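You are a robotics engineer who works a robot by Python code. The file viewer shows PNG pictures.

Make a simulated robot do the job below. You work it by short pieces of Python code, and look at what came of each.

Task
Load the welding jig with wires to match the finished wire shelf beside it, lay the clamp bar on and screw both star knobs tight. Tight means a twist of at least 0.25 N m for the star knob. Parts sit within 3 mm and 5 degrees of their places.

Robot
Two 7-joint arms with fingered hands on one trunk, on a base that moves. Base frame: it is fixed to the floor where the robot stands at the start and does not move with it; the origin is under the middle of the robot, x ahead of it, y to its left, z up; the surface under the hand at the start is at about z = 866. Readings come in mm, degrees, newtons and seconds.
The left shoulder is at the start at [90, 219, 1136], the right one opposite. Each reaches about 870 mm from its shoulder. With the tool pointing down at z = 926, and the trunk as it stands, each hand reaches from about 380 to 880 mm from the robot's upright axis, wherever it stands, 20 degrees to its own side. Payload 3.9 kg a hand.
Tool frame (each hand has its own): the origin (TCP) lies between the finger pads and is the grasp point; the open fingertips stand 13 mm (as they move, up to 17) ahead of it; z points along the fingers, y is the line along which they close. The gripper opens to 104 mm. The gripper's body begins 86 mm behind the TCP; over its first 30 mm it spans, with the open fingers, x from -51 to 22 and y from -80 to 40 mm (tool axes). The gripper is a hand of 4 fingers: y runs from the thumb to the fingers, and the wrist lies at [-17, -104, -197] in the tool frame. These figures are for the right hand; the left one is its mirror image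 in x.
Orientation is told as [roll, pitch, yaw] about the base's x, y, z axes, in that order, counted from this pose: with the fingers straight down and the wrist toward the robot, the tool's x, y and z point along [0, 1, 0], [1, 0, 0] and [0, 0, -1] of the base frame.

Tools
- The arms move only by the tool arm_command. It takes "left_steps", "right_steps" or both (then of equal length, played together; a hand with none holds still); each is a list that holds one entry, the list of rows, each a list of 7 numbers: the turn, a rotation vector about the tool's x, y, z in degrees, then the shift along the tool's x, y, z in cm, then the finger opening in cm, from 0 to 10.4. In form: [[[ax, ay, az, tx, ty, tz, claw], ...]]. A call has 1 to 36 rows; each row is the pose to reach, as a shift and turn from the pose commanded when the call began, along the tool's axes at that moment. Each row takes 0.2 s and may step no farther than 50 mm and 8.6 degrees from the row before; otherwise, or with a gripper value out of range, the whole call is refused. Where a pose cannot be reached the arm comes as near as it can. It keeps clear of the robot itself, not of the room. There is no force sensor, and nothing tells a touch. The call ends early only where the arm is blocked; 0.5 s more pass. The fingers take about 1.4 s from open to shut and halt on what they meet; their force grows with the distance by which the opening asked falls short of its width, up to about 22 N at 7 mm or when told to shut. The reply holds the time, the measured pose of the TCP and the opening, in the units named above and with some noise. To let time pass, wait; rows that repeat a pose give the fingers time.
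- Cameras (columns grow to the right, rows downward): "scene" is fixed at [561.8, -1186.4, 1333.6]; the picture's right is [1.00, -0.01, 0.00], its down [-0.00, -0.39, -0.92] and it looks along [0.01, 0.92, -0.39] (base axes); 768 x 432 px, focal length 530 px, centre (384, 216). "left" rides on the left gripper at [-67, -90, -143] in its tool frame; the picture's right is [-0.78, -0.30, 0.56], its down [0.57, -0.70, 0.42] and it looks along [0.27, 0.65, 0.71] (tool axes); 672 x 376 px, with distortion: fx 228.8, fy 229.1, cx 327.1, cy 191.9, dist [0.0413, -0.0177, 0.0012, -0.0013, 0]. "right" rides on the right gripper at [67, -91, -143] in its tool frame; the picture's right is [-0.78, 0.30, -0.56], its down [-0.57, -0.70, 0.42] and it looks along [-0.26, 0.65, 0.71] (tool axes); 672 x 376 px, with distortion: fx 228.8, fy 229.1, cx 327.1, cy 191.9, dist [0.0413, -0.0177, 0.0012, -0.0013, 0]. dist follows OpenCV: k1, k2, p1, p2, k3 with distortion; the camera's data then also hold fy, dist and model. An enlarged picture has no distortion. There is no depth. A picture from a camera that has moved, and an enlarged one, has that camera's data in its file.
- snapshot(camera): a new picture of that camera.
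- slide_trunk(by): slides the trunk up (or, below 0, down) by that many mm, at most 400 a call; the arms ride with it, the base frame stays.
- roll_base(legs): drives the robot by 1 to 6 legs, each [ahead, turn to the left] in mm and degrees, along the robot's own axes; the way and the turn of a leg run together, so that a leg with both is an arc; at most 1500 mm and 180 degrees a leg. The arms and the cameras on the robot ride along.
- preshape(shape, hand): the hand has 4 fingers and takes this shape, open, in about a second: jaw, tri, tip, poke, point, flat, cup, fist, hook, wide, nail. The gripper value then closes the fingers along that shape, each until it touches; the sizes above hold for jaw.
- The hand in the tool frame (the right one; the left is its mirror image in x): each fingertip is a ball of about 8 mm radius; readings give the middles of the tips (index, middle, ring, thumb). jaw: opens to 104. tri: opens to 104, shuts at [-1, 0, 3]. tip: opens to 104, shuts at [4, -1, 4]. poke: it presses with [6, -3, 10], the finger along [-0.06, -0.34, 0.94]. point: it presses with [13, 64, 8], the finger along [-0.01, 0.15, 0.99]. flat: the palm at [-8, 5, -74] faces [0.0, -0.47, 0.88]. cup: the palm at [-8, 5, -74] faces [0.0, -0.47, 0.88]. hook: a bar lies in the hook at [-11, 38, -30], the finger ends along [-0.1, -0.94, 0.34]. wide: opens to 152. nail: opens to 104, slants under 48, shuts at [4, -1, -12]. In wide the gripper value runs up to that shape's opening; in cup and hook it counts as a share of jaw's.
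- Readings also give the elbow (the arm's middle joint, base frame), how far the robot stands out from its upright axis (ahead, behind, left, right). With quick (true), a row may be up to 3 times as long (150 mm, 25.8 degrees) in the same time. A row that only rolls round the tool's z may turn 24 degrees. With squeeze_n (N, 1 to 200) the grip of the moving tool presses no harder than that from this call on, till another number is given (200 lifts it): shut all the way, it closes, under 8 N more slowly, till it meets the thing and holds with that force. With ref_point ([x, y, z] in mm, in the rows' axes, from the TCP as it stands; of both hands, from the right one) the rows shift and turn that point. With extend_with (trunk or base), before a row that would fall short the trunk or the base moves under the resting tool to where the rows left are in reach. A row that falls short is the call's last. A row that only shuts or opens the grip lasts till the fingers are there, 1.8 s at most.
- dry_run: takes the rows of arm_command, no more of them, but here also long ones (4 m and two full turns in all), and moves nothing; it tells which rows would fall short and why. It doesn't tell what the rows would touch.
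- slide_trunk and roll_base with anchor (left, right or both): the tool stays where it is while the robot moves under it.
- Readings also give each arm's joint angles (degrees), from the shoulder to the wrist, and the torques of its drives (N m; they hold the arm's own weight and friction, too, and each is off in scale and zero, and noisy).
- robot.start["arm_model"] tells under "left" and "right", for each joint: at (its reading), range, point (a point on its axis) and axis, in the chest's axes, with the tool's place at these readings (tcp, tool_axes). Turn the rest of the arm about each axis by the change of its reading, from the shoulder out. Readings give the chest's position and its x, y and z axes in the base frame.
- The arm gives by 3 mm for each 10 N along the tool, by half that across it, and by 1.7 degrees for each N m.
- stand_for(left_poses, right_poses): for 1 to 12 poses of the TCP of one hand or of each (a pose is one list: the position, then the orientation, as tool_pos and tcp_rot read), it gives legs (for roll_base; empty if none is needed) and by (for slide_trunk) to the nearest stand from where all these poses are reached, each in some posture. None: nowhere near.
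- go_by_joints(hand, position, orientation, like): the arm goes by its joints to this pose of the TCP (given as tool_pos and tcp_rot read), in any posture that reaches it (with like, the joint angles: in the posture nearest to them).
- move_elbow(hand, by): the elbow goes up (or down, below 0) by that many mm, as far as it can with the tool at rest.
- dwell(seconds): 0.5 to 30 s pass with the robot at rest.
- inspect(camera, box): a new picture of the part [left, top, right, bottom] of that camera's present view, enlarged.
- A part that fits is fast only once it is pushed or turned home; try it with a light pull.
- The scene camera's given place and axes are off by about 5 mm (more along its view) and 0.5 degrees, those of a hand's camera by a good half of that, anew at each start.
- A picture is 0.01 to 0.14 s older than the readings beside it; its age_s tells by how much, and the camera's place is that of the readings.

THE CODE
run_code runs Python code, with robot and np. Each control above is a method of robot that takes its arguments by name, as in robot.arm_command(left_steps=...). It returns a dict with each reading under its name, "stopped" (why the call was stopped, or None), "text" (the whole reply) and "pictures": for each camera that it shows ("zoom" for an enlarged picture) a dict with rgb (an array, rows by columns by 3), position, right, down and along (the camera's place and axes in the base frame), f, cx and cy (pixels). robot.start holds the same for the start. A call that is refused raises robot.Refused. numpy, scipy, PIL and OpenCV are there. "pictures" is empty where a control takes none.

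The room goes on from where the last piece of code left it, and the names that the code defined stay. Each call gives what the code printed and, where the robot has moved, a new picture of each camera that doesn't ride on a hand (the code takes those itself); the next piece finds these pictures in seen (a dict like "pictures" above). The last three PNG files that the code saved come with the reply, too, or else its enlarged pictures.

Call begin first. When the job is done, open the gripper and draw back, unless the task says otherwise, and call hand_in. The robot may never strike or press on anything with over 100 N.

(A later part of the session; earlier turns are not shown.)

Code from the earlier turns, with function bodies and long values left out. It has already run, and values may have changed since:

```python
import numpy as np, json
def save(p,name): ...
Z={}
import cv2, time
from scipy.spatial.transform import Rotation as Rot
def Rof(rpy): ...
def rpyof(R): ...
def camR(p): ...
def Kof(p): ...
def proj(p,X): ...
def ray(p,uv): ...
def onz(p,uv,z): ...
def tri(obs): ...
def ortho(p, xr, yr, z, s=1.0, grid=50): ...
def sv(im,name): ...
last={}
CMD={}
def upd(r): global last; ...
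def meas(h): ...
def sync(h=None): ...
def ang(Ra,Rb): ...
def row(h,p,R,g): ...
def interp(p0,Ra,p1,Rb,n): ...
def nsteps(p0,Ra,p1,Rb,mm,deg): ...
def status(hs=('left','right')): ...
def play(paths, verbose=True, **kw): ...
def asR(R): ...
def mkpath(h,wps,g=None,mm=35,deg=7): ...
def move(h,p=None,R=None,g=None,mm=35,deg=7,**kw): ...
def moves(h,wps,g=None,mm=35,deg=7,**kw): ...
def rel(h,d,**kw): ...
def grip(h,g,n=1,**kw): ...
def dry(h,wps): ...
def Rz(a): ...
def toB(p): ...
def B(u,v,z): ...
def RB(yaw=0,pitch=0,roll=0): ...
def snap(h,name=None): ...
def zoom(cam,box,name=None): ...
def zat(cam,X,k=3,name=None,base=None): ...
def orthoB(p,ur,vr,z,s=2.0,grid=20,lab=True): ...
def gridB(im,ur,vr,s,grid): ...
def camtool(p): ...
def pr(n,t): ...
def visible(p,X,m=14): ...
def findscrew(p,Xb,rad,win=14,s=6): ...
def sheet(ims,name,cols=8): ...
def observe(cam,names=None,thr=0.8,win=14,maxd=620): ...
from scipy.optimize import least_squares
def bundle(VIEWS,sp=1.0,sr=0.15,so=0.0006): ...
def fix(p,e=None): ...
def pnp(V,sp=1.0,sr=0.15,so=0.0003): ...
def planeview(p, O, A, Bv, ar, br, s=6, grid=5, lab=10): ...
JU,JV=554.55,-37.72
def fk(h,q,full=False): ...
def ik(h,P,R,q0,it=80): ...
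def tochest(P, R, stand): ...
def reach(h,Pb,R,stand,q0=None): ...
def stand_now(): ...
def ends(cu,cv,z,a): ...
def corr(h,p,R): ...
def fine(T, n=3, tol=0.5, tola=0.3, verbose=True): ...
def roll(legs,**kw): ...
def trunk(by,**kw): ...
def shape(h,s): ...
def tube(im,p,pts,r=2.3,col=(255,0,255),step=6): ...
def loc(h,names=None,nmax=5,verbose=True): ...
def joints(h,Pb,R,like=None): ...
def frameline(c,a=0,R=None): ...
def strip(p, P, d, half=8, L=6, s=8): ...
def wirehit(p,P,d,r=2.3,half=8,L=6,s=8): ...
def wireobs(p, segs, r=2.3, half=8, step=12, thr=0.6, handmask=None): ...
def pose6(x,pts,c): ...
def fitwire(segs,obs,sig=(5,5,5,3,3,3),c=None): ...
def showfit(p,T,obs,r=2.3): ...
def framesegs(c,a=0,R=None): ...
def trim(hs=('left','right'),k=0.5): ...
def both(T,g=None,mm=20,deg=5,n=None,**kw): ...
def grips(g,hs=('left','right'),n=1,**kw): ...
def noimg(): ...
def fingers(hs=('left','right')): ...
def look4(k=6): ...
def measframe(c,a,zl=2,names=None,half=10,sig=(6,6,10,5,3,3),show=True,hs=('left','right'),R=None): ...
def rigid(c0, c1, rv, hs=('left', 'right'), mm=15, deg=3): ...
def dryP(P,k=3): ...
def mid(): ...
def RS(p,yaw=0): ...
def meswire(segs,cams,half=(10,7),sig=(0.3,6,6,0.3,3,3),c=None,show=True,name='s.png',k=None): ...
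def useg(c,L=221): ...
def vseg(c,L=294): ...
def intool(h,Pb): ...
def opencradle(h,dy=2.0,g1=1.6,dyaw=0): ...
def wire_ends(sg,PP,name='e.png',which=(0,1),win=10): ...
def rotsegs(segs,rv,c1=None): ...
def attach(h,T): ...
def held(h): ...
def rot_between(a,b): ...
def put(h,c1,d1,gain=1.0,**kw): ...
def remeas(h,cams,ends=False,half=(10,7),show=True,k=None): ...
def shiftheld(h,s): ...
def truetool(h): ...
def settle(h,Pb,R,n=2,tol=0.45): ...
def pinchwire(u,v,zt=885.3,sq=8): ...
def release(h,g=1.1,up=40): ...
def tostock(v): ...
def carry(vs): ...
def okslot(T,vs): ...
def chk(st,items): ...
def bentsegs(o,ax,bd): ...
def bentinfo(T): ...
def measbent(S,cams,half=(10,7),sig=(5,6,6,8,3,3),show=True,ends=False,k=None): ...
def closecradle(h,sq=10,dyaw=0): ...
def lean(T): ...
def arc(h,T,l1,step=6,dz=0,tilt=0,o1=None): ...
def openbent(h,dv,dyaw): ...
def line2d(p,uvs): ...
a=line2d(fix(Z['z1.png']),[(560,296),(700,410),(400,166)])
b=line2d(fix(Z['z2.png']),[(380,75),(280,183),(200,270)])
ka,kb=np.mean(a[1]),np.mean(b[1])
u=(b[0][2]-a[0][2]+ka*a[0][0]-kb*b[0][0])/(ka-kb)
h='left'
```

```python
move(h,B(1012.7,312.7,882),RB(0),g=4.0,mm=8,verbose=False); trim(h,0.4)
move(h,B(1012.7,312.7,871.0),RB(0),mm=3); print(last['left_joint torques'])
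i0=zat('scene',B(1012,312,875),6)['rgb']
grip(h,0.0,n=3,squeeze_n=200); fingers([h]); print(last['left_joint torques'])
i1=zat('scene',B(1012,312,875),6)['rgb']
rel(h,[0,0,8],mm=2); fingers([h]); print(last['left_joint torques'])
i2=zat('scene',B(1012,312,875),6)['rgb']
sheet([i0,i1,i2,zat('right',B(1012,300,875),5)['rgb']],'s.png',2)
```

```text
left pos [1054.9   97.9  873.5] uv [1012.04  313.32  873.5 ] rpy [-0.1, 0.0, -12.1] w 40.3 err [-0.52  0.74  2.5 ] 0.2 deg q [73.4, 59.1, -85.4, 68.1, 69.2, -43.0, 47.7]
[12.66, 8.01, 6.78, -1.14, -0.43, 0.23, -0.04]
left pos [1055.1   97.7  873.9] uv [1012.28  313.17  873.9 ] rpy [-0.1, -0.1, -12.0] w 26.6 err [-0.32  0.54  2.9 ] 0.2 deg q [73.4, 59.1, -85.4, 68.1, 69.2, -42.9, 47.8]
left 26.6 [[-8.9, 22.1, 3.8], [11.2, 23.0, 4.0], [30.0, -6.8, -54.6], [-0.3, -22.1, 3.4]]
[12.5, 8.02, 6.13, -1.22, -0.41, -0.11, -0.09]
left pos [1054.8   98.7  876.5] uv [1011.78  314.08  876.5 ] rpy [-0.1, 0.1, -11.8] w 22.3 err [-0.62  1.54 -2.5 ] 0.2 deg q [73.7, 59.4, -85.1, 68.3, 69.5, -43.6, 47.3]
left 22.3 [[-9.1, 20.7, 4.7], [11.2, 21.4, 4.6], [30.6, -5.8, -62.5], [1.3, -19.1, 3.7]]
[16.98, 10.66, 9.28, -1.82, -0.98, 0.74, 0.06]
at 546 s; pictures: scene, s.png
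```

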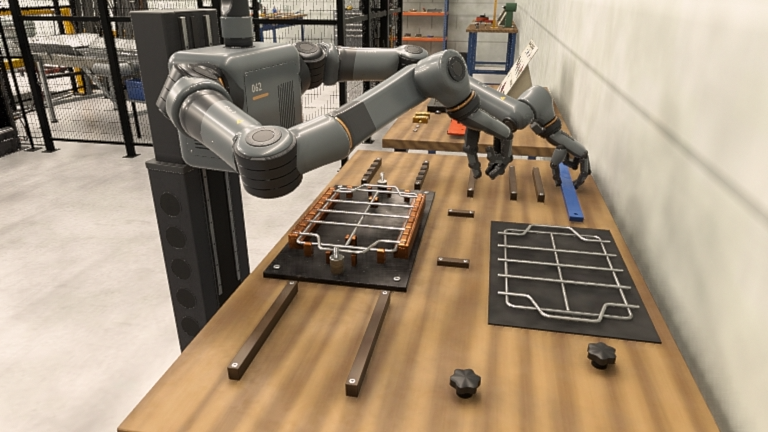

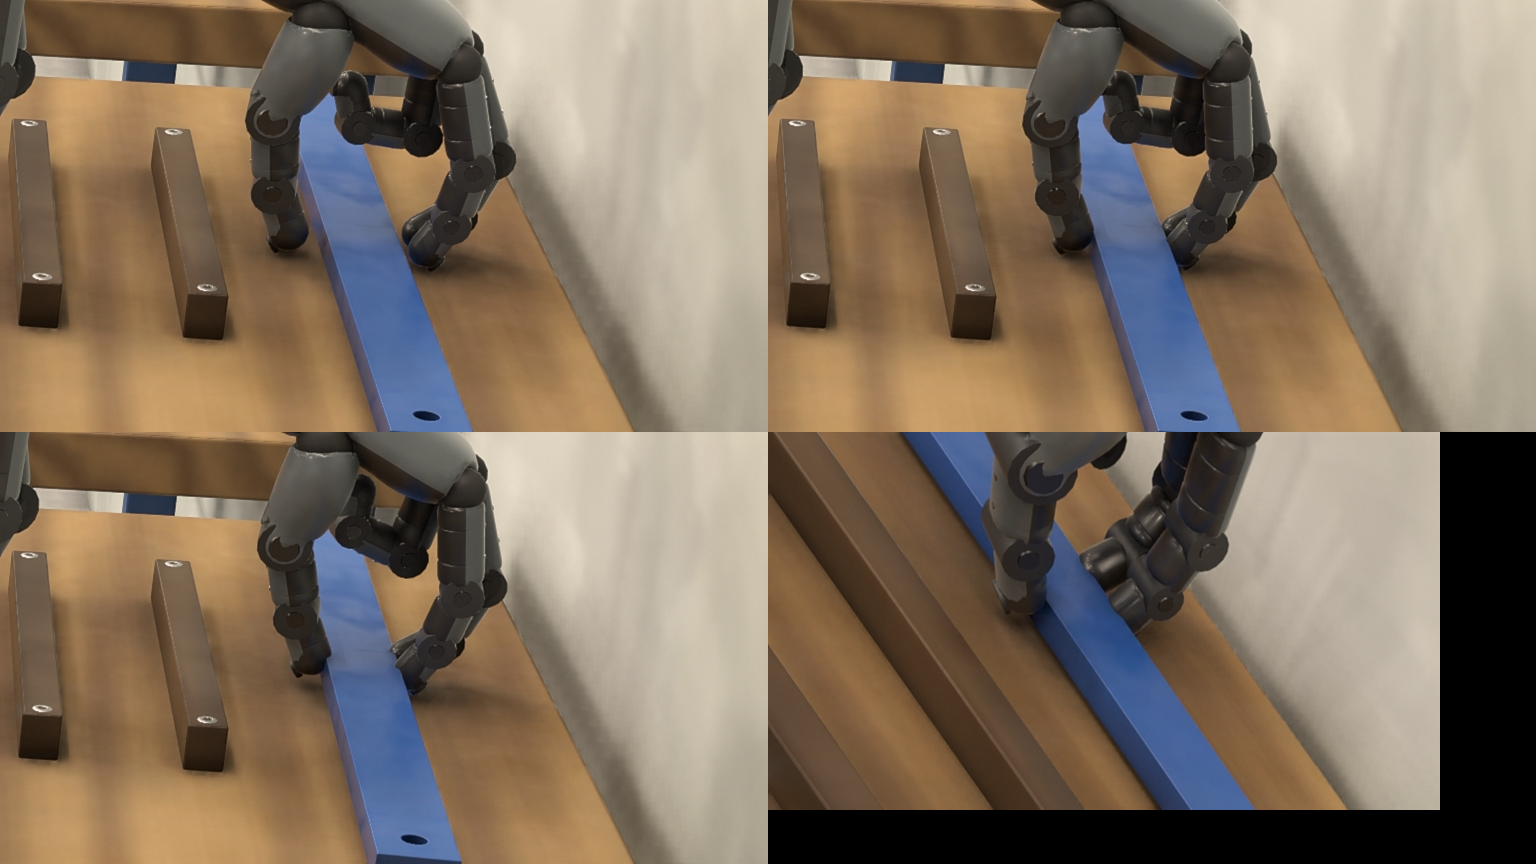

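```python
src='''
def findhole(p,Xb,rad=4.9,win=13,s=6):
    ur=(Xb[0]-win,Xb[0]+win); vr=(Xb[1]-win,Xb[1]+win)
    im=orthoB(p,ur,vr,Xb[2],s,0).astype(np.float32)
    bl=im[...,2]-im[...,0]; g=np.minimum(bl/max(np.percentile(bl,75),1),im[...,2]/max(np.percentile(im[...,2],75),1)); g=np.clip(g,0.45,0.9).astype(np.float32)
    n=int((rad+2)*s); yy,xx=np.mgrid[-n:n+1,-n:n+1]; rr=np.hypot(xx,yy)/s
    T=(1/(1+np.exp(-(rr-rad)/0.25))).astype(np.float32); M=((rr<=rad+2)&(rr>2)).astype(np.float32)
    res=np.nan_to_num(cv2.matchTemplate(g,T,cv2.TM_CCOEFF_NORMED,mask=M),nan=0,posinf=0,neginf=0); res[res>1.001]=0
    i,j=np.unravel_index(res.argmax(),res.shape); sc=res[i,j]
    if not(0<i<res.shape[0]-1 and 0<j<res.shape[1]-1): sc=0
    u=ur[1]-(i+n)/s; v=vr[1]-(j+n)/s
    vis=im.astype(np.uint8).copy(); cv2.circle(vis,(int(j+n),int(i+n)),int(rad*s),(255,0,0),1); cv2.putText(vis,'%s %.2f'%(p.get('hand','scene'),sc),(2,12),0,0.4,(0,255,0),1)
    return proj(p,B(u,v,Xb[2])),sc,vis
def barbox(H,roll=0):
    a,b=np.array(H); d=(b-a)/np.linalg.norm(b-a); w=np.cross(d,[0,0,1.]); w/=np.linalg.norm(w); w=Rot.from_rotvec(d*np.radians(roll)).apply(w); n=np.cross(w,d); c=(a+b)/2
    return np.array([[c+d*222*sl+w*15*sw-n*t for sl,sw in((-1,-1),(-1,1),(1,1),(1,-1))] for t in(0,12)])
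def drawbar(p,H,roll=0):
    im=p['rgb'].copy(); Bx=barbox(H,roll)
    for L in Bx: tube(im,p,np.r_[L,L[:1]],0,step=7)
    return im
def measbar(H,cams,win=13,show=True,sig=8):
    H=np.array(H,float); obs=[]; ims=[]; big=[]
    for cam in cams:
        e=None if cam=='scene' else loc(cam,nmax=4,verbose=False); pm=fix(snap(cam),e)
        for k in (0,1):
            if not visible(pm,B(*H[k]),4): continue
            z=fix(zat(cam,B(*H[k]),5.5),e); uv,sc,vis=findhole(z,H[k],win=win); ims.append(vis); big.append(z)
            if sc>0.75: obs.append((k,z,uv))
    def f(x,split=False):
        X=x.reshape(2,3); R=[]
        for k,z,uv in obs:
            d=ray(z,uv); w=B(*X[k])-z['position']; R+=list((w-d*(w@d))/(0.15+0.0002*np.linalg.norm(w)))
        if split: return np.array(R)
        return np.r_[R,(np.linalg.norm(X[1]-X[0])-410)/0.2,(x-H.ravel())/sig]
    s=least_squares(f,H.ravel(),loss='soft_l1'); X=s.x.reshape(2,3)
    print('holes',X[0],X[1],'obs',[(k,z.get('hand','scene')) for k,z,uv in obs],'maxres %.1f'%abs(f(s.x,True)).max())
    if show:
        sheet(ims,'e.png',6); sheet([cv2.resize(drawbar(z,X),(512,288)) for z in big],'s.png',3)
    return X
'''
open('h18.py','w').write(src); exec(src)
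H=measbar([(1008,108.7,874),(1017,518.7,874)],['left','right','scene'],win=16)
upd(robot.dwell(seconds=4)); fingers([h]); print(last['left_joint torques'],toB(meas(h)[0]))
H=measbar(H,['left','right','scene'])
```

```text
holes [1007.92  110.22  873.07] [1017.03  520.12  874.  ] obs [(0, 'left'), (0, 'right'), (0, 'scene')] maxres 1.0
left 22.3 [[-8.9, 19.9, 5.4], [10.9, 19.8, 3.7], [30.1, -4.3, -64.3], [-0.3, -20.0, 3.0]]
[16.62, 11.24, 9.41, -1.79, -0.95, 0.78, 0.08] [1012.02  313.93  876.5 ]
holes [1013.87  109.37  872.21] [1017.03  519.35  874.  ] obs [(0, 'left'), (0, 'right')] maxres 1.2
at 550 s; pictures: scene, e.png, s.png
```

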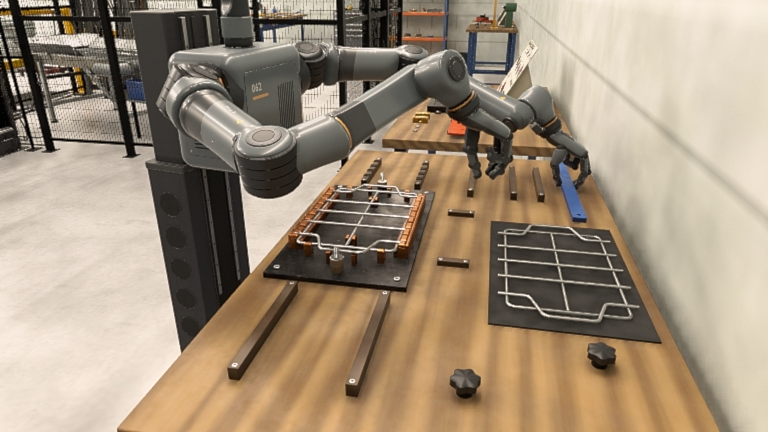

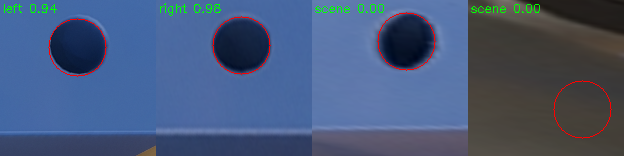

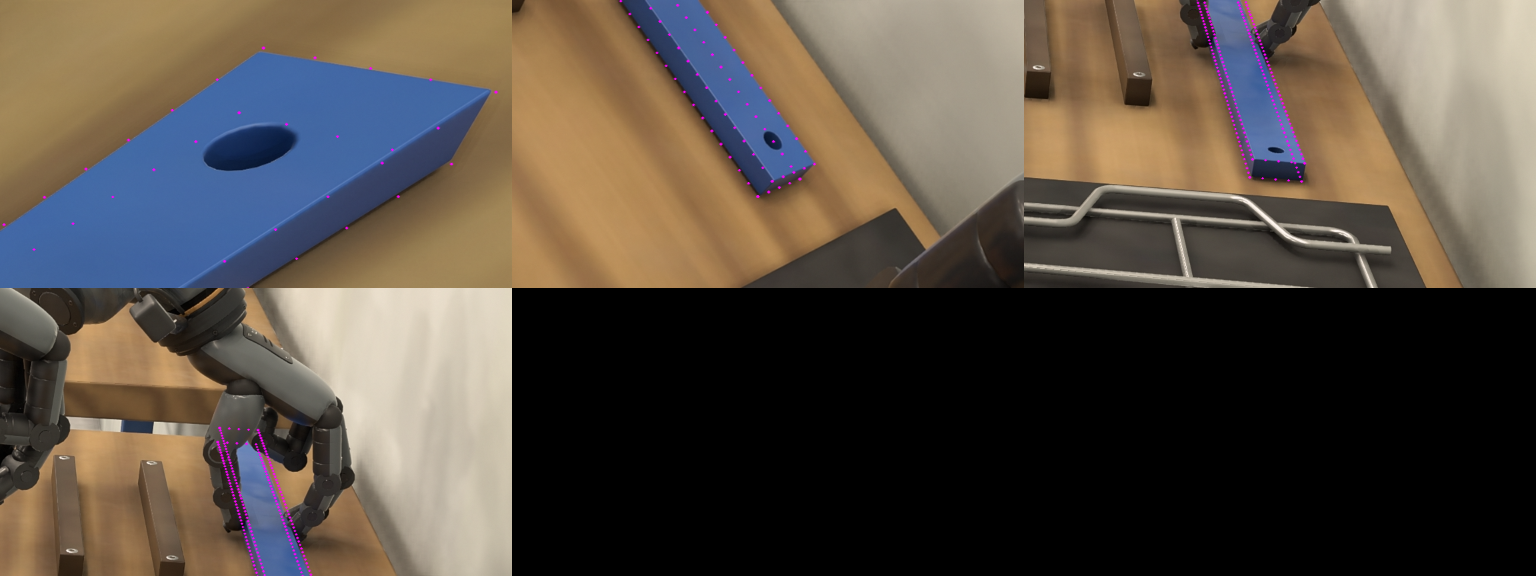

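```python
rel(h,[0,0,5],mm=2); fingers([h]); print(last['left_joint torques'])
move('right',B(790,60,1010),RB(30),verbose=False)
fingers([h])
H=measbar([(1013,109.4,877),(1012,519.4,879)],['left','right','scene'],win=18)
sheet([zat('scene',B(1012,312,875),4)['rgb'],zat('right',B(1012,330,875),2.5)['rgb']],'o1.png',2)
```

```text
left pos [1056.4   96.9  881.7] uv [1013.72  312.65  881.7 ] rpy [-0.1, 0.0, -11.9] w 22.4 err [ 0.98 -0.26 -2.3 ] 0.1 deg q [74.0, 59.9, -84.8, 68.9, 69.6, -44.1, 47.3]
left 22.4 [[-9.3, 19.5, 4.3], [10.9, 19.8, 3.7], [30.1, -4.3, -64.3], [-0.3, -20.0, 3.0]]
[16.74, 11.53, 9.39, -1.84, -0.91, 0.74, 0.03]
left 22.4 [[-9.3, 19.5, 4.3], [10.9, 19.8, 3.7], [30.1, -4.3, -64.3], [-0.3, -20.0, 3.0]]
holes [1010.47  109.26  880.36] [1014.03  519.24  880.72] obs [(0, 'left'), (1, 'right'), (0, 'scene')] maxres 0.2
at 552 s; pictures: scene, e.png, s.png, o1.png
```

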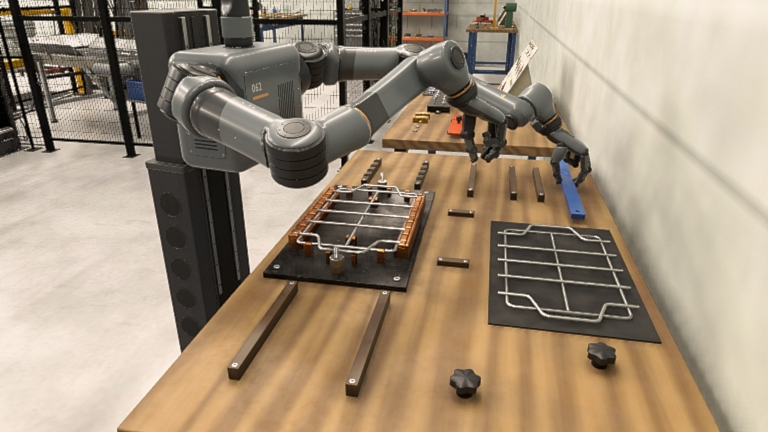

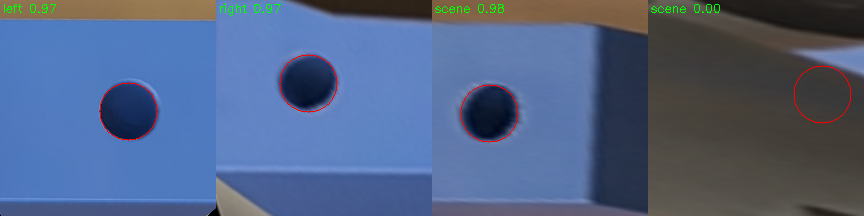

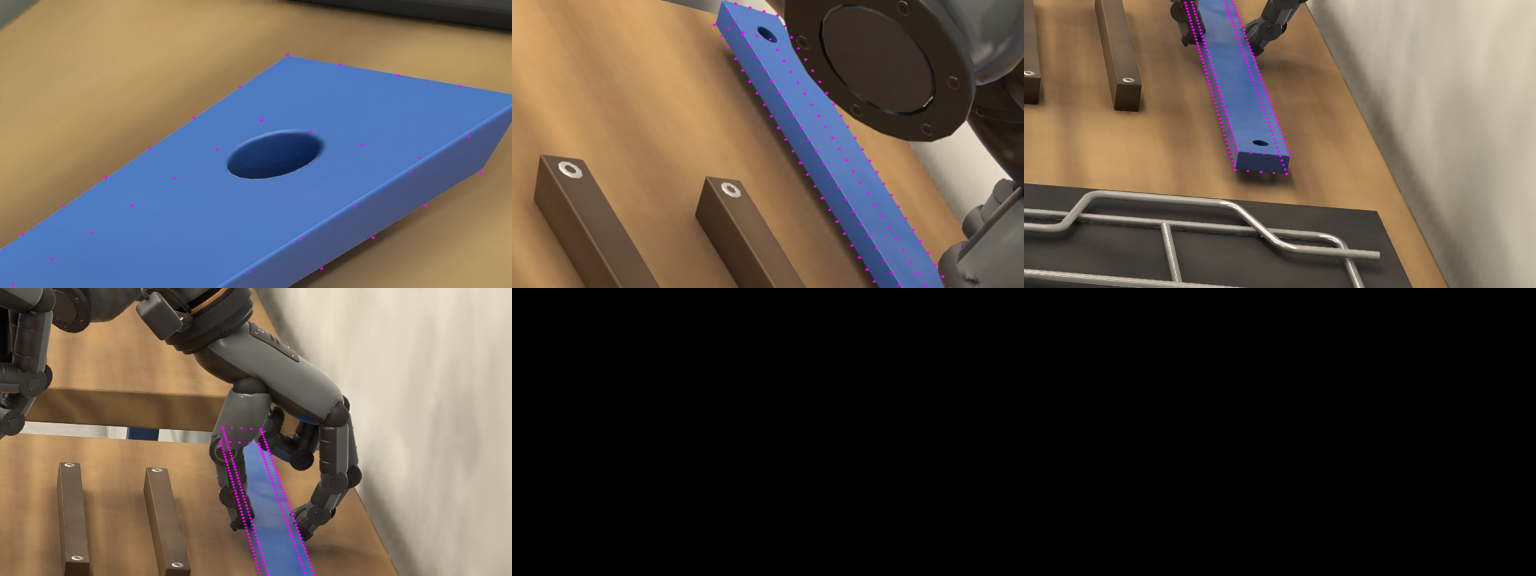

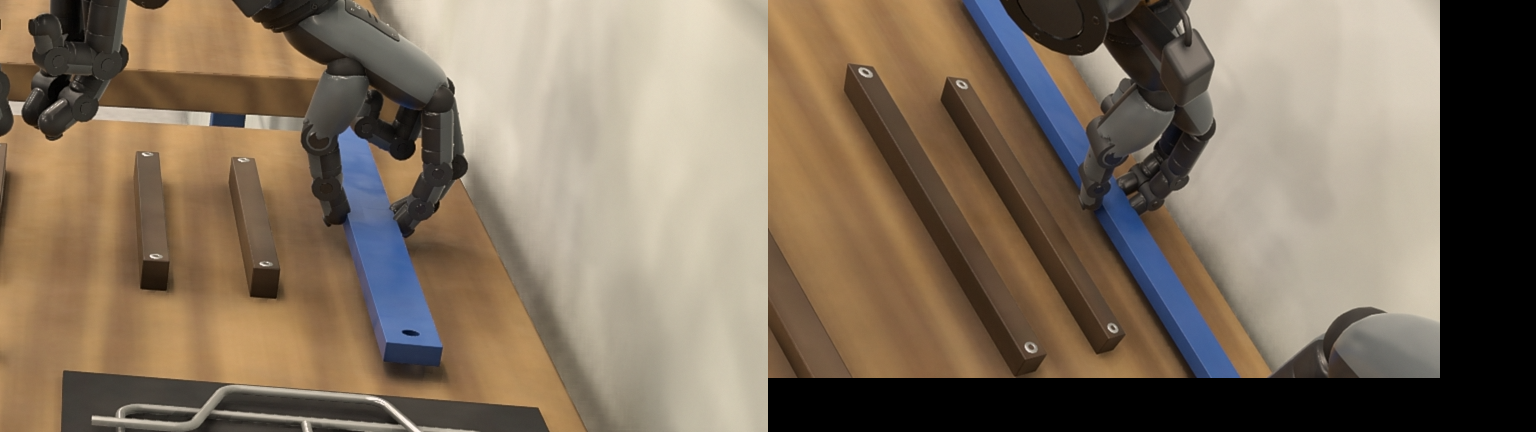

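```python
p0,Ra=CMD[h]
moves(h,[(p0+B(-8,0,0),None),(p0+B(0,-12,6),None),(p0+B(0,12,6),None),(p0+B(0,0,0),None)],mm=12)
for i in range(2):
    upd(robot.dwell(seconds=10)); fingers([h])
    H=measbar(H,['left','right','scene'],win=18,show=(i==1)); print(intool(h,H.mean(0)))
```

```text
left pos [1055.    97.2  884.3] uv [1012.28  312.66  884.3 ] rpy [-0.1, 0.0, -11.9] w 22.4 err [-0.42  0.04  0.3 ] 0.1 deg q [73.6, 60.0, -83.7, 69.2, 69.2, -44.8, 47.0]
left 21.2 [[-9.3, 19.5, 4.3], [10.9, 19.8, 3.7], [30.1, -4.3, -64.3], [-0.1, -21.0, 2.7]]
holes [1007.65  109.78  878.82] [1013.42  519.72  883.75] obs [(0, 'left'), (1, 'right'), (0, 'scene')] maxres 1.1
[ 1.96 -1.41  2.62]
left 21.2 [[-8.7, 20.4, 5.4], [10.9, 19.8, 3.7], [30.1, -4.3, -64.3], [-0.1, -21.0, 2.7]]
holes [1011.18  109.39  878.97] [1009.74  519.36  883.36] obs [(0, 'left'), (1, 'right'), (0, 'scene')] maxres 1.5
[ 1.58 -1.49  2.74]
at 575 s; pictures: scene, e.png, s.png
```

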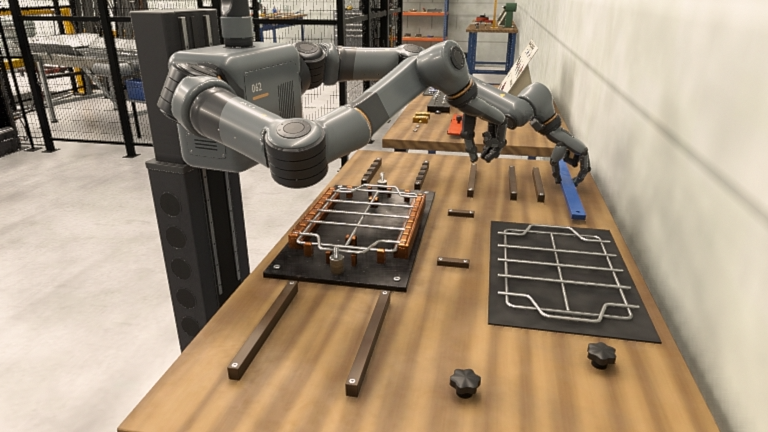

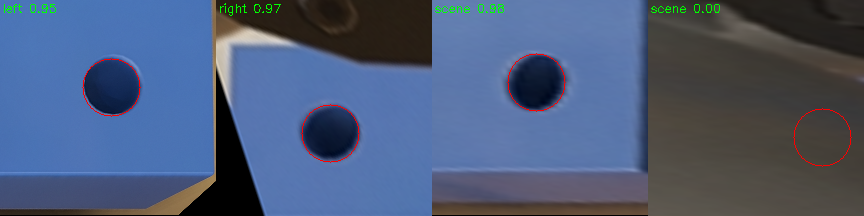

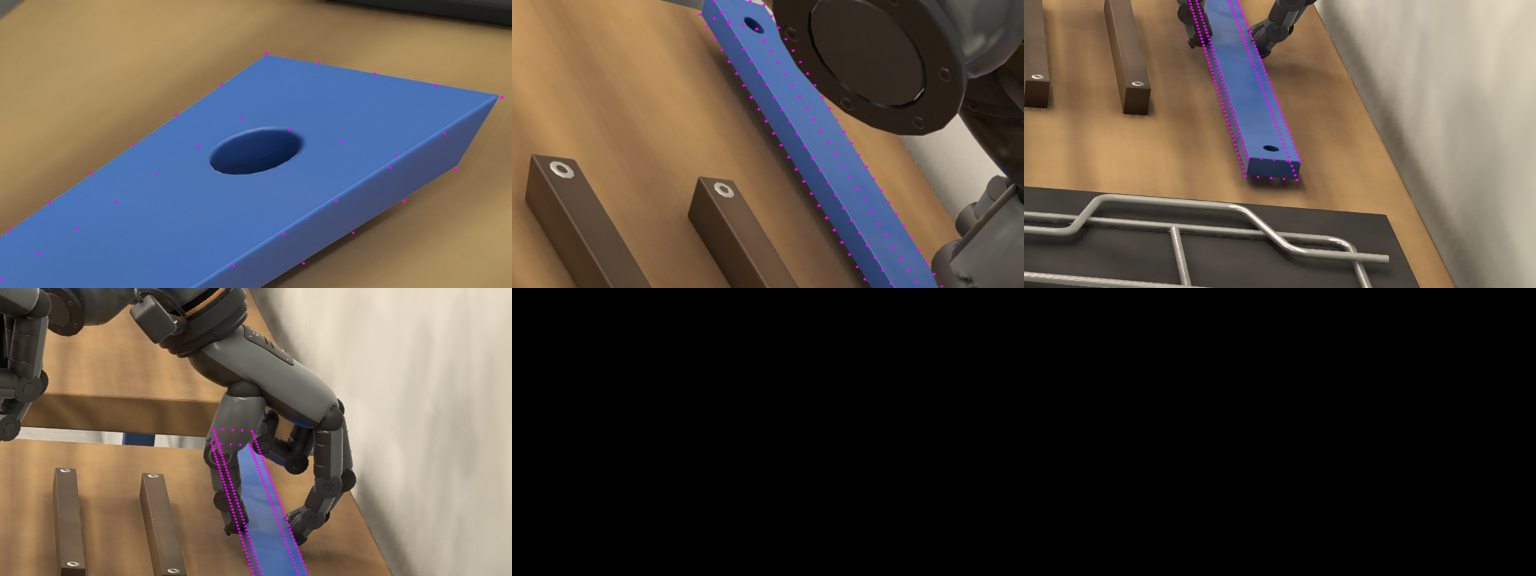

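```python
attach(h,[H])
move('right',B(680,-330,1000),RB(10),verbose=False)
c=held(h)[0].mean(0)
put(h,[c[0]-5,c[1],902],[0,1,0],mm=6)
c=held(h)[0].mean(0)
P1=rigid(c,[790,250,902],[0,0,0],hs=[h],mm=22); print(dryP(P1)[:30]); play(P1); fingers([h])
c=held(h)[0].mean(0)
P2=rigid(c,[757,-38,900],[0,0,0],hs=[h],mm=22); t=dryP(P2); print(t[:30])
if t.startswith('every'): play(P2)
fingers([h]); H=measbar(held(h)[0],['left','right','scene'],win=18); print(intool(h,H.mean(0))); attach(h,[H])
```

```text
left pos [1048.9   98.8  905. ] uv [1005.99  312.96  905.  ] rpy [-0.5, 0.0, -11.9] w 21.3 err [-1.62  0.59  0.14] 0.2 deg q [74.5, 62.6, -82.4, 72.4, 69.8, -46.8, 47.1]
every row is in reach
left fin
left pos [826.8  80.7 905.5] uv [792.39 249.46 905.5 ] rpy [-0.5, -0.1, -11.9] w 21.9 err [0.38 1.05 0.64] 0.3 deg q [66.0, 88.6, -81.9, 129.7, 44.3, -58.5, 84.3]
left 21.9 [[-9.6, 19.7, 3.5], [10.9, 19.8, 3.7], [30.1, -4.3, -64.3], [-0.8, -21.1, 2.9]]
every row is in reach
left fin
left pos [ 736.  -195.   903.7] uv [760.39 -39.04 903.7 ] rpy [-0.5, -0.1, -11.9] w 21.9 err [1.26 0.36 0.84] 0.3 deg q [81.5, 37.7, -84.4, 108.5, 47.0, -83.9, 103.0]
left 21.9 [[-9.6, 19.7, 3.5], [10.9, 19.8, 3.7], [30.1, -4.3, -64.3], [-0.8, -21.1, 2.9]]
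holes [ 757.77 -242.39  900.68] [757.   167.61 900.  ] obs [(0, 'left'), (0, 'right'), (0, 'scene')] maxres 1.8
[ 1.68 -3.01  3.34]
at 587 s; pictures: scene, e.png, s.png
```

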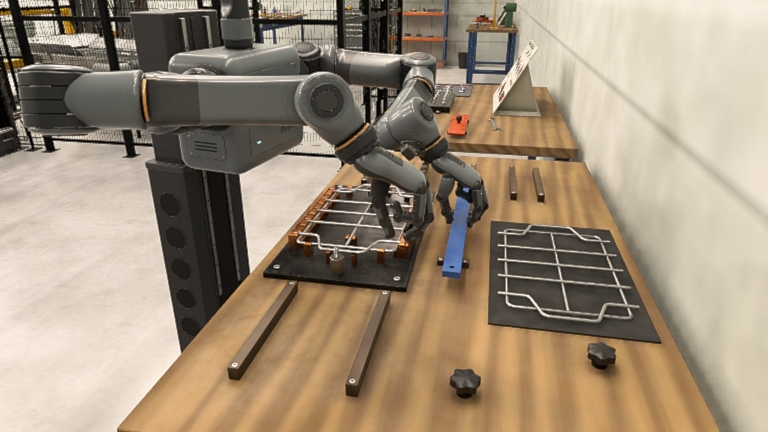

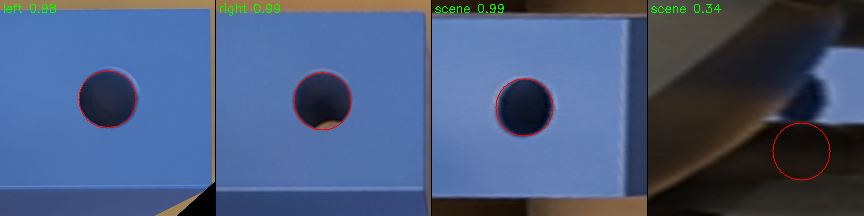

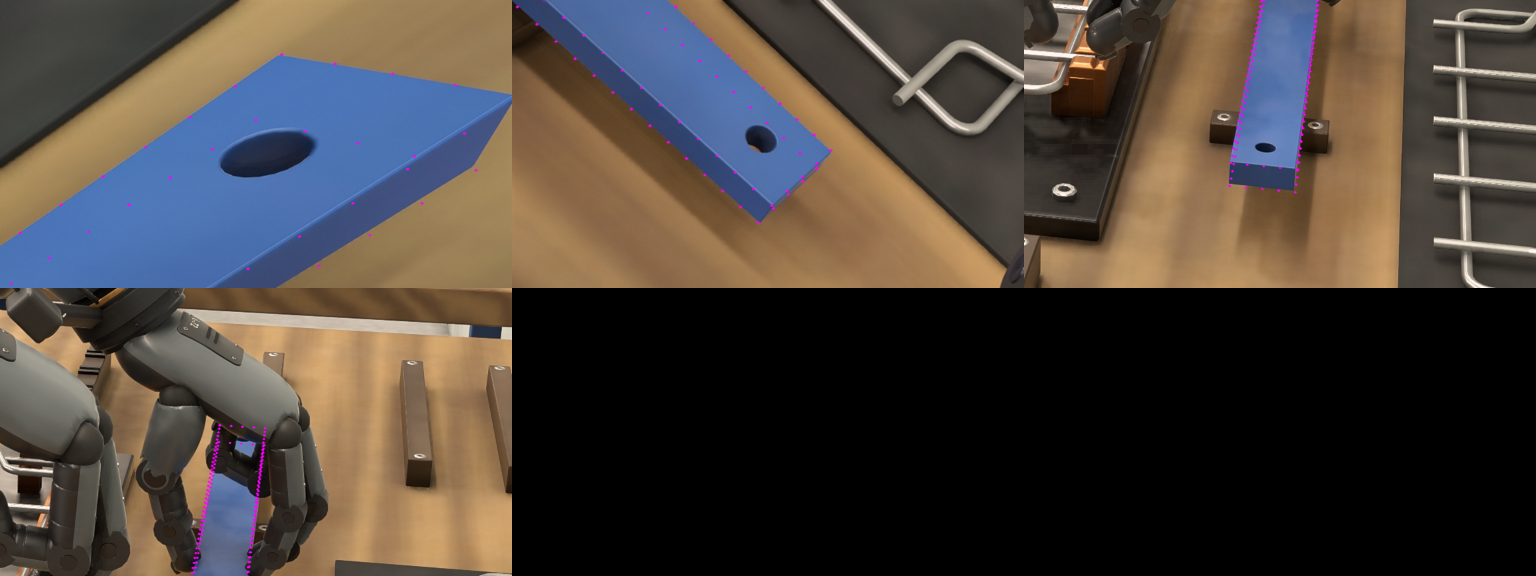

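```python
move(h,CMD[h][0]+B(-2.5,0,-12),None,mm=5,verbose=False)
move(h,CMD[h][0]+B(0,0,-6.3),None,mm=2); print(last['left_joint torques'])
grip(h,4.2,n=3,verbose=False); rel(h,[0,0,40],mm=10); trim(h,0.5)
move(h,B(740,150,980),RB(0),verbose=False)
H=measbar([(755,-242.4,883),(755,167.6,883)],['left','right','scene'],win=18)
for st in [stand_now(),(150,-38,0,1150),(100,-38,0,1150),(50,-38,0,1150),(100,100,-15,1150),(60,110,-15,1150),(30,120,-15,1150)]:
    chk(st,[('left',(755,110,883),RB(0)),('right',(755,-185,883),RB(0)),('left',(554,110,911),RB(0)),('right',(554,-185,911),RB(0))])
```

```text
left pos [ 731.5 -194.1  885.8] uv [755.8  -39.09 885.8 ] rpy [-0.7, -0.2, -12.0] w 21.8 err [-0.79  0.74  1.24] 0.2 deg q [80.0, 37.0, -85.6, 108.1, 44.9, -83.1, 104.0]
[12.19, 4.58, 9.0, 0.54, -0.95, -0.25, 0.04]
left pos [ 732.2 -193.9  924.2] uv [756.45 -38.75 924.2 ] rpy [-0.6, -0.1, -12.0] w 42.8 err [-0.09  0.94 -0.36] 0.1 deg q [84.3, 39.0, -83.3, 109.9, 50.2, -85.0, 102.7]
holes [ 754.58 -242.99  882.7 ] [756.03 167.02 882.78] obs [(1, 'left'), (0, 'right'), (0, 'scene'), (1, 'scene')] maxres 1.2
[ 201.53   94.08   -9.5  1135.9 ]  | e0 m17 q4=127 | e0 m26 q4=118 | e155 m0 q4=144 | e185 m0 q4=144
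(150, -38, 0, 1150)  | e0 m29 q4=115 | e0 m30 q4=114 | e68 m0 q4=144 | e59 m0 q4=144
(100, -38, 0, 1150)  | e0 m41 q4=103 | e0 m42 q4=102 | e9 m0 q4=144 | e6 m0 q4=144
(50, -38, 0, 1150)  | e0 m51 q4=89 | e0 m49 q4=89 | e0 m7 q4=137 | e0 m7 q4=137
(100, 100, -15, 1150)  | e0 m35 q4=109 | e0 m55 q4=86 | e38 m0 q4=144 | e0 m9 q4=135
(60, 110, -15, 1150)  | e0 m42 q4=99 | e0 m57 q4=72 | e0 m3 q4=141 | e0 m17 q4=127
(30, 120, -15, 1150)  | e0 m44 q4=90 | e0 m53 q4=59 | e0 m9 q4=135 | e0 m24 q4=120
at 594 s; pictures: scene, e.png, s.png
```

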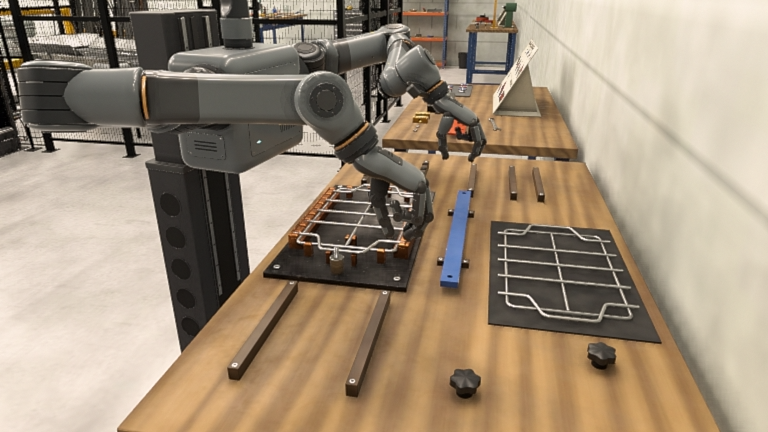

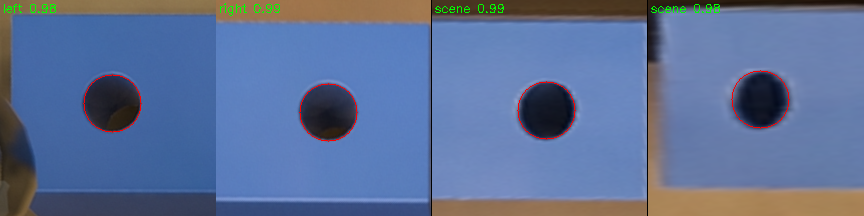

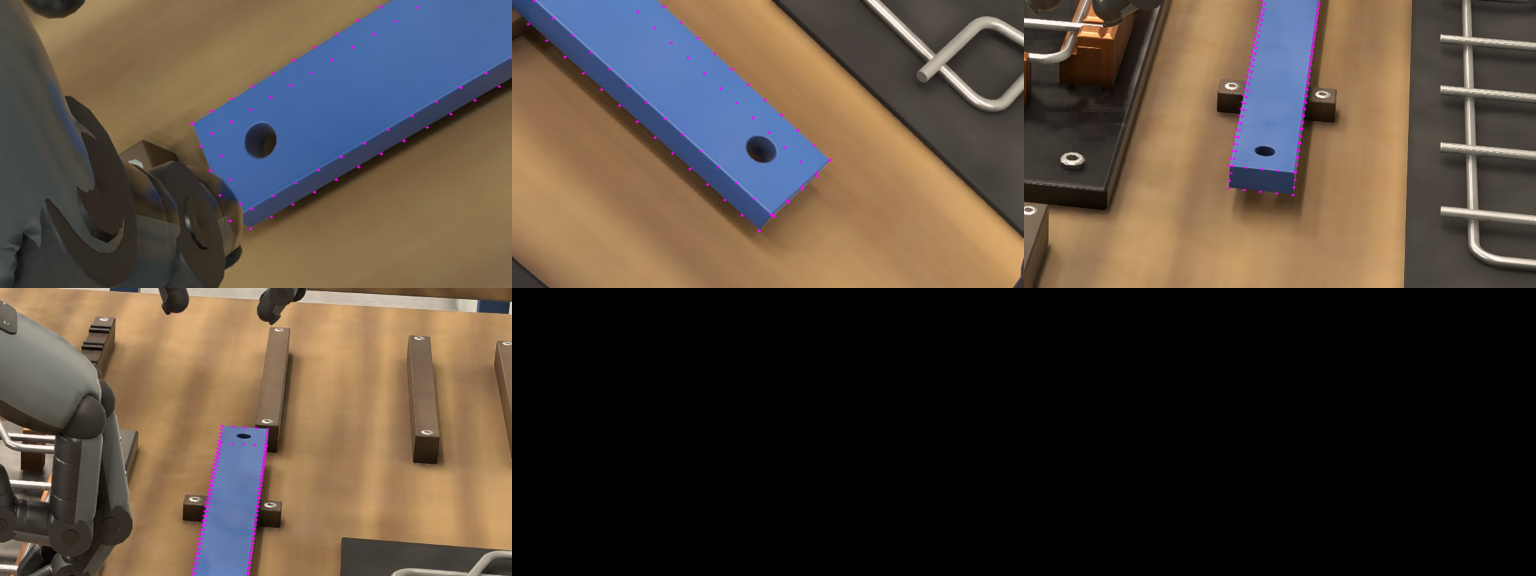

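```python
both({'left':RS((560,200,1070)),'right':RS((560,-200,1070))},mm=35,deg=6)
roll([[-190,0],[0,-80.5],[163,0],[0,90]]); status()
st=stand_now(); print(last['left_elbow'],last['right_elbow'])
```

```text
left pos [ 812.6   33.2 1069.3] uv [ 788.29  200.05 1069.3 ] rpy [-0.2, -0.1, -21.4] w 42.8 err [ 1.63  0.82 -0.7 ] 0.2 deg q [81.2, 87.9, -65.6, 128.6, 73.7, -71.7, 65.1]
right pos [ 666.3 -338.3 1071.7] uv [ 721.74 -193.64 1071.7 ] rpy [-0.4, 0.0, -21.2] w 9.4 err [1.28 1.74 1.7 ] 0.4 deg q [55.5, 73.6, -34.5, 126.5, 65.2, -88.2, 59.7]
stand [  16.83  -38.66   -0.4  1136.7 ]
left pos [ 598.6   35.7 1070.5] uv [ 578.37  158.37 1070.5 ] rpy [0.1, -0.2, -12.3] w 42.8 err [0. 0. 0.] 0.0 deg q [81.1, 87.8, -65.4, 128.6, 73.6, -71.9, 65.1]
right pos [ 511.9 -352.8 1071.3] uv [ 573.65 -239.66 1071.3 ] rpy [-0.3, 0.0, -12.1] w 9.4 err [0. 0. 0.] 0.0 deg q [55.3, 73.6, -34.3, 126.5, 65.3, -88.2, 59.7]
[313.7, 372.0, 1224.7] [146.4, -548.1, 1139.5]
at 606 s; pictures: scene
```

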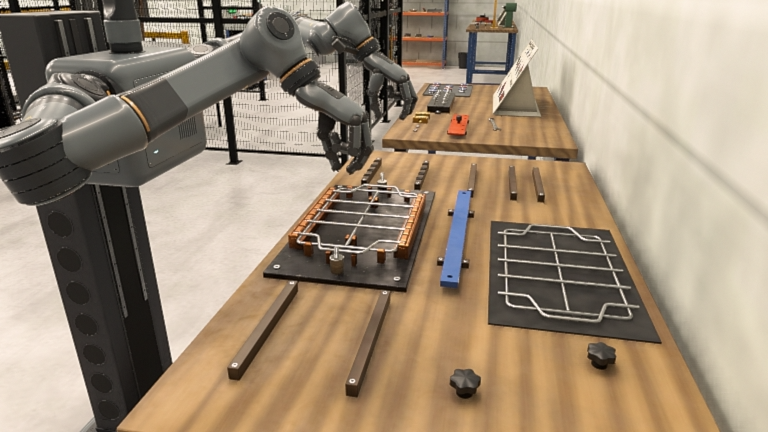

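```python
both({'left':(B(560,190,1040),RB(0)),'right':(B(560,-265,1040),RB(0))},verbose=False)
eL=loc('left'); eR=loc('right')
ims=[];ims2=[]
for hh,e,sv_ in(('left',eL,205),('right',eR,-205)):
    z=fix(zat(hh,B(JU,JV+sv_,915),6),e); s=fix(zat('scene',B(JU,JV+sv_,905),6))
    ims.append(planeview(z,(JU,JV+sv_,926),(0,-1,0),(1,0,0),(-20,20),(-25,15),10,2,10))
    ims.append(planeview(z,(JU,JV+sv_,899),(0,-1,0),(1,0,0),(-20,20),(-20,20),10,2,10))
    ims2.append(planeview(s,(JU,JV+sv_,0),(1,0,0),(0,0,1),(-25,25),(880,935),10,2,10))
sheet(ims,'o1.png',4); sheet(ims2,'o2.png',2)
```

```text
loc left ['PFL', 'BLn', 'SfR', 'SnR'] shift [-0.28 -0.4   0.25] rot [-0.08 -0.05  0.13] maxres 0.8
loc right ['PFR', 'BRn', 'FfL', 'FnL'] shift [-0.48 -0.39  0.32] rot [ 0.05 -0.03 -0.08] maxres 0.4
at 608 s; pictures: scene, o1.png, o2.png
```

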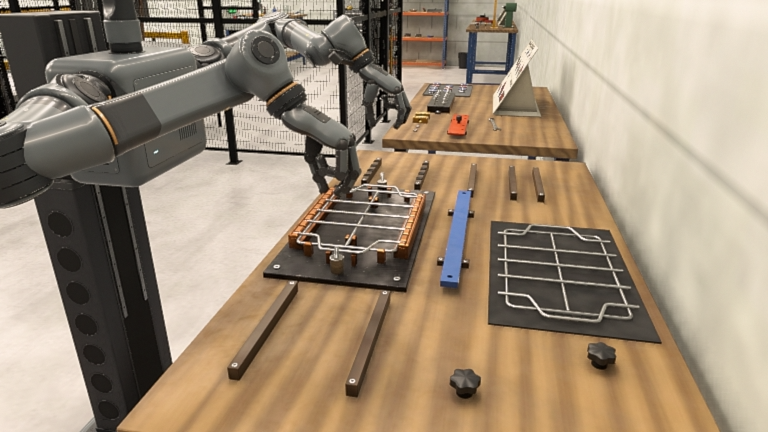

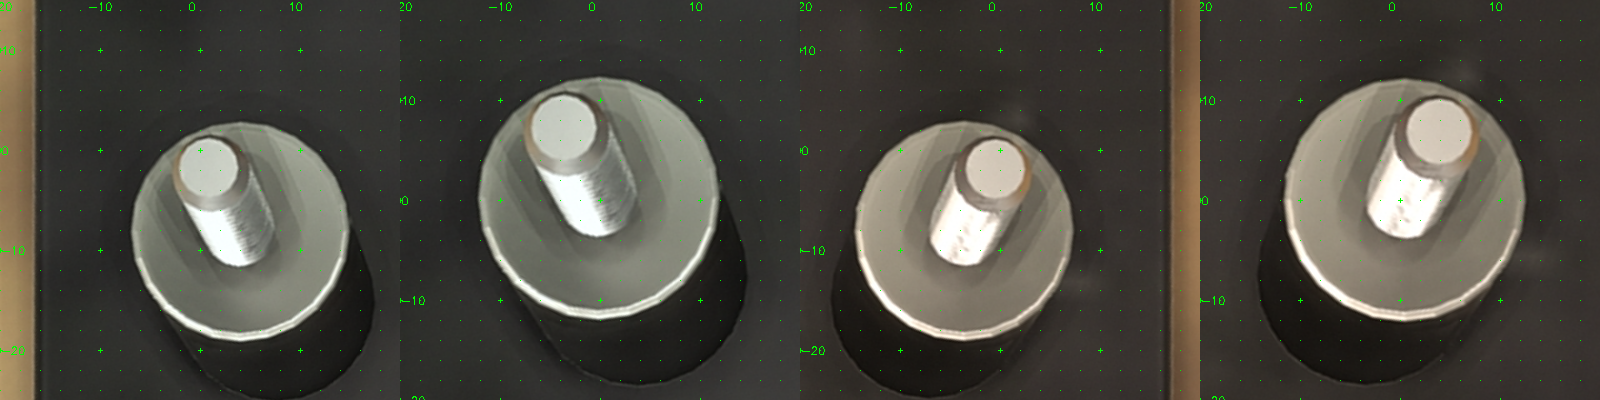

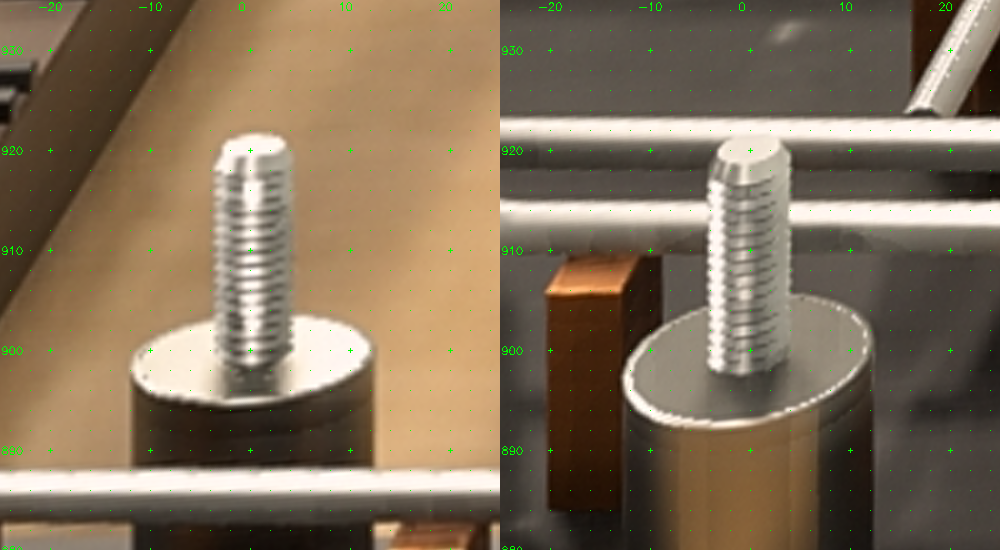

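```python
def onbar(H,s): a,b=np.array(H); return (a+b)/2+s*(b-a)/410
yw=-np.degrees(np.arctan2(H[1][0]-H[0][0],410))
TT=lambda z:{'left':(B(*onbar(H,145)[:2],z),RB(yw)),'right':(B(*onbar(H,-145)[:2],z),RB(yw))}
both(TT(960),g=4.2,mm=30); trim(k=0.5)
both(TT(905),mm=15,verbose=False); trim(k=0.5)
both(TT(882),mm=5)
grips(0.0,n=3,squeeze_n=200); fingers()
Hh=H.copy()
attach('left',[H]); attach('right',[H])
both({k:(CMD[k][0]+[0,0,12],CMD[k][1]) for k in('left','right')},mm=3); fingers()
look4()
```

```text
left pos [760.  -50.4 960.9] uv [754.06 107.4  960.9 ] rpy [0.0, 0.2, -11.7] w 42.8 err [-1.64  0.73  0.9 ] 0.4 deg q [79.2, 51.7, -75.2, 83.7, 61.3, -62.0, 57.3]
right pos [ 699.9 -336.7  960.2] uv [ 754.29 -185.14  960.2 ] rpy [-0.3, 0.0, -12.1] w 40.7 err [-0.94 -2.    0.2 ] 0.3 deg q [66.4, 42.3, -53.7, 80.5, 48.4, -72.3, 48.7]
left pos [760.5 -51.5 881.9] uv [754.78 106.43 881.9 ] rpy [0.1, -0.1, -12.1] w 42.8 err [-1.14 -0.37 -0.1 ] 0.1 deg q [73.7, 48.9, -79.6, 81.3, 54.6, -54.4, 61.4]
right pos [ 700.9 -335.3  880.7] uv [ 754.98 -183.57  880.7 ] rpy [0.4, 0.0, -11.8] w 40.7 err [ 0.06 -0.6  -1.3 ] 0.5 deg q [60.7, 40.1, -57.2, 78.1, 43.4, -64.8, 51.3]
left pos [760.7 -51.7 882.4] uv [755.01 106.27 882.4 ] rpy [0.1, -0.1, -12.2] w 24.3 err [-0.94 -0.57  0.4 ] 0.2 deg q [73.7, 48.9, -79.6, 81.3, 54.6, -54.4, 61.4]
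right pos [ 700.5 -334.1  881.2] uv [ 754.34 -182.47  881.2 ] rpy [0.4, 0.0, -11.8] w 25.3 err [-0.34  0.6  -0.8 ] 0.5 deg q [60.6, 40.1, -57.2, 78.2, 43.3, -64.7, 51.4]
left 24.3 [[-8.6, 19.4, 3.7], [10.6, 20.4, 3.5], [29.9, -7.4, -62.1], [2.0, -19.5, 3.5]]
right 25.3 [[9.1, 22.7, 4.5], [-10.7, 22.0, 4.0], [-29.4, -6.7, -62.9], [0.2, -18.6, 2.3]]
left pos [761.1 -51.6 894.2] uv [755.38 106.45 894.2 ] rpy [0.1, -0.1, -12.2] w 24.0 err [-0.54 -0.47  0.2 ] 0.2 deg q [74.5, 49.3, -78.9, 81.7, 55.7, -55.5, 60.6]
right pos [ 700.1 -335.4  893.2] uv [ 754.22 -183.83  893.2 ] rpy [0.4, 0.1, -12.0] w 25.3 err [-0.74 -0.7  -0.8 ] 0.4 deg q [61.3, 40.5, -56.5, 78.9, 44.1, -66.0, 51.0]
left 24.0 [[-8.6, 19.4, 3.7], [10.6, 20.4, 3.5], [30.4, -4.6, -64.3], [2.0, -19.5, 3.5]]
right 25.3 [[9.1, 22.7, 4.5], [-10.7, 22.0, 4.0], [-30.8, -5.3, -65.2], [0.2, -18.6, 2.3]]
at 617 s; pictures: scene, s.png
```

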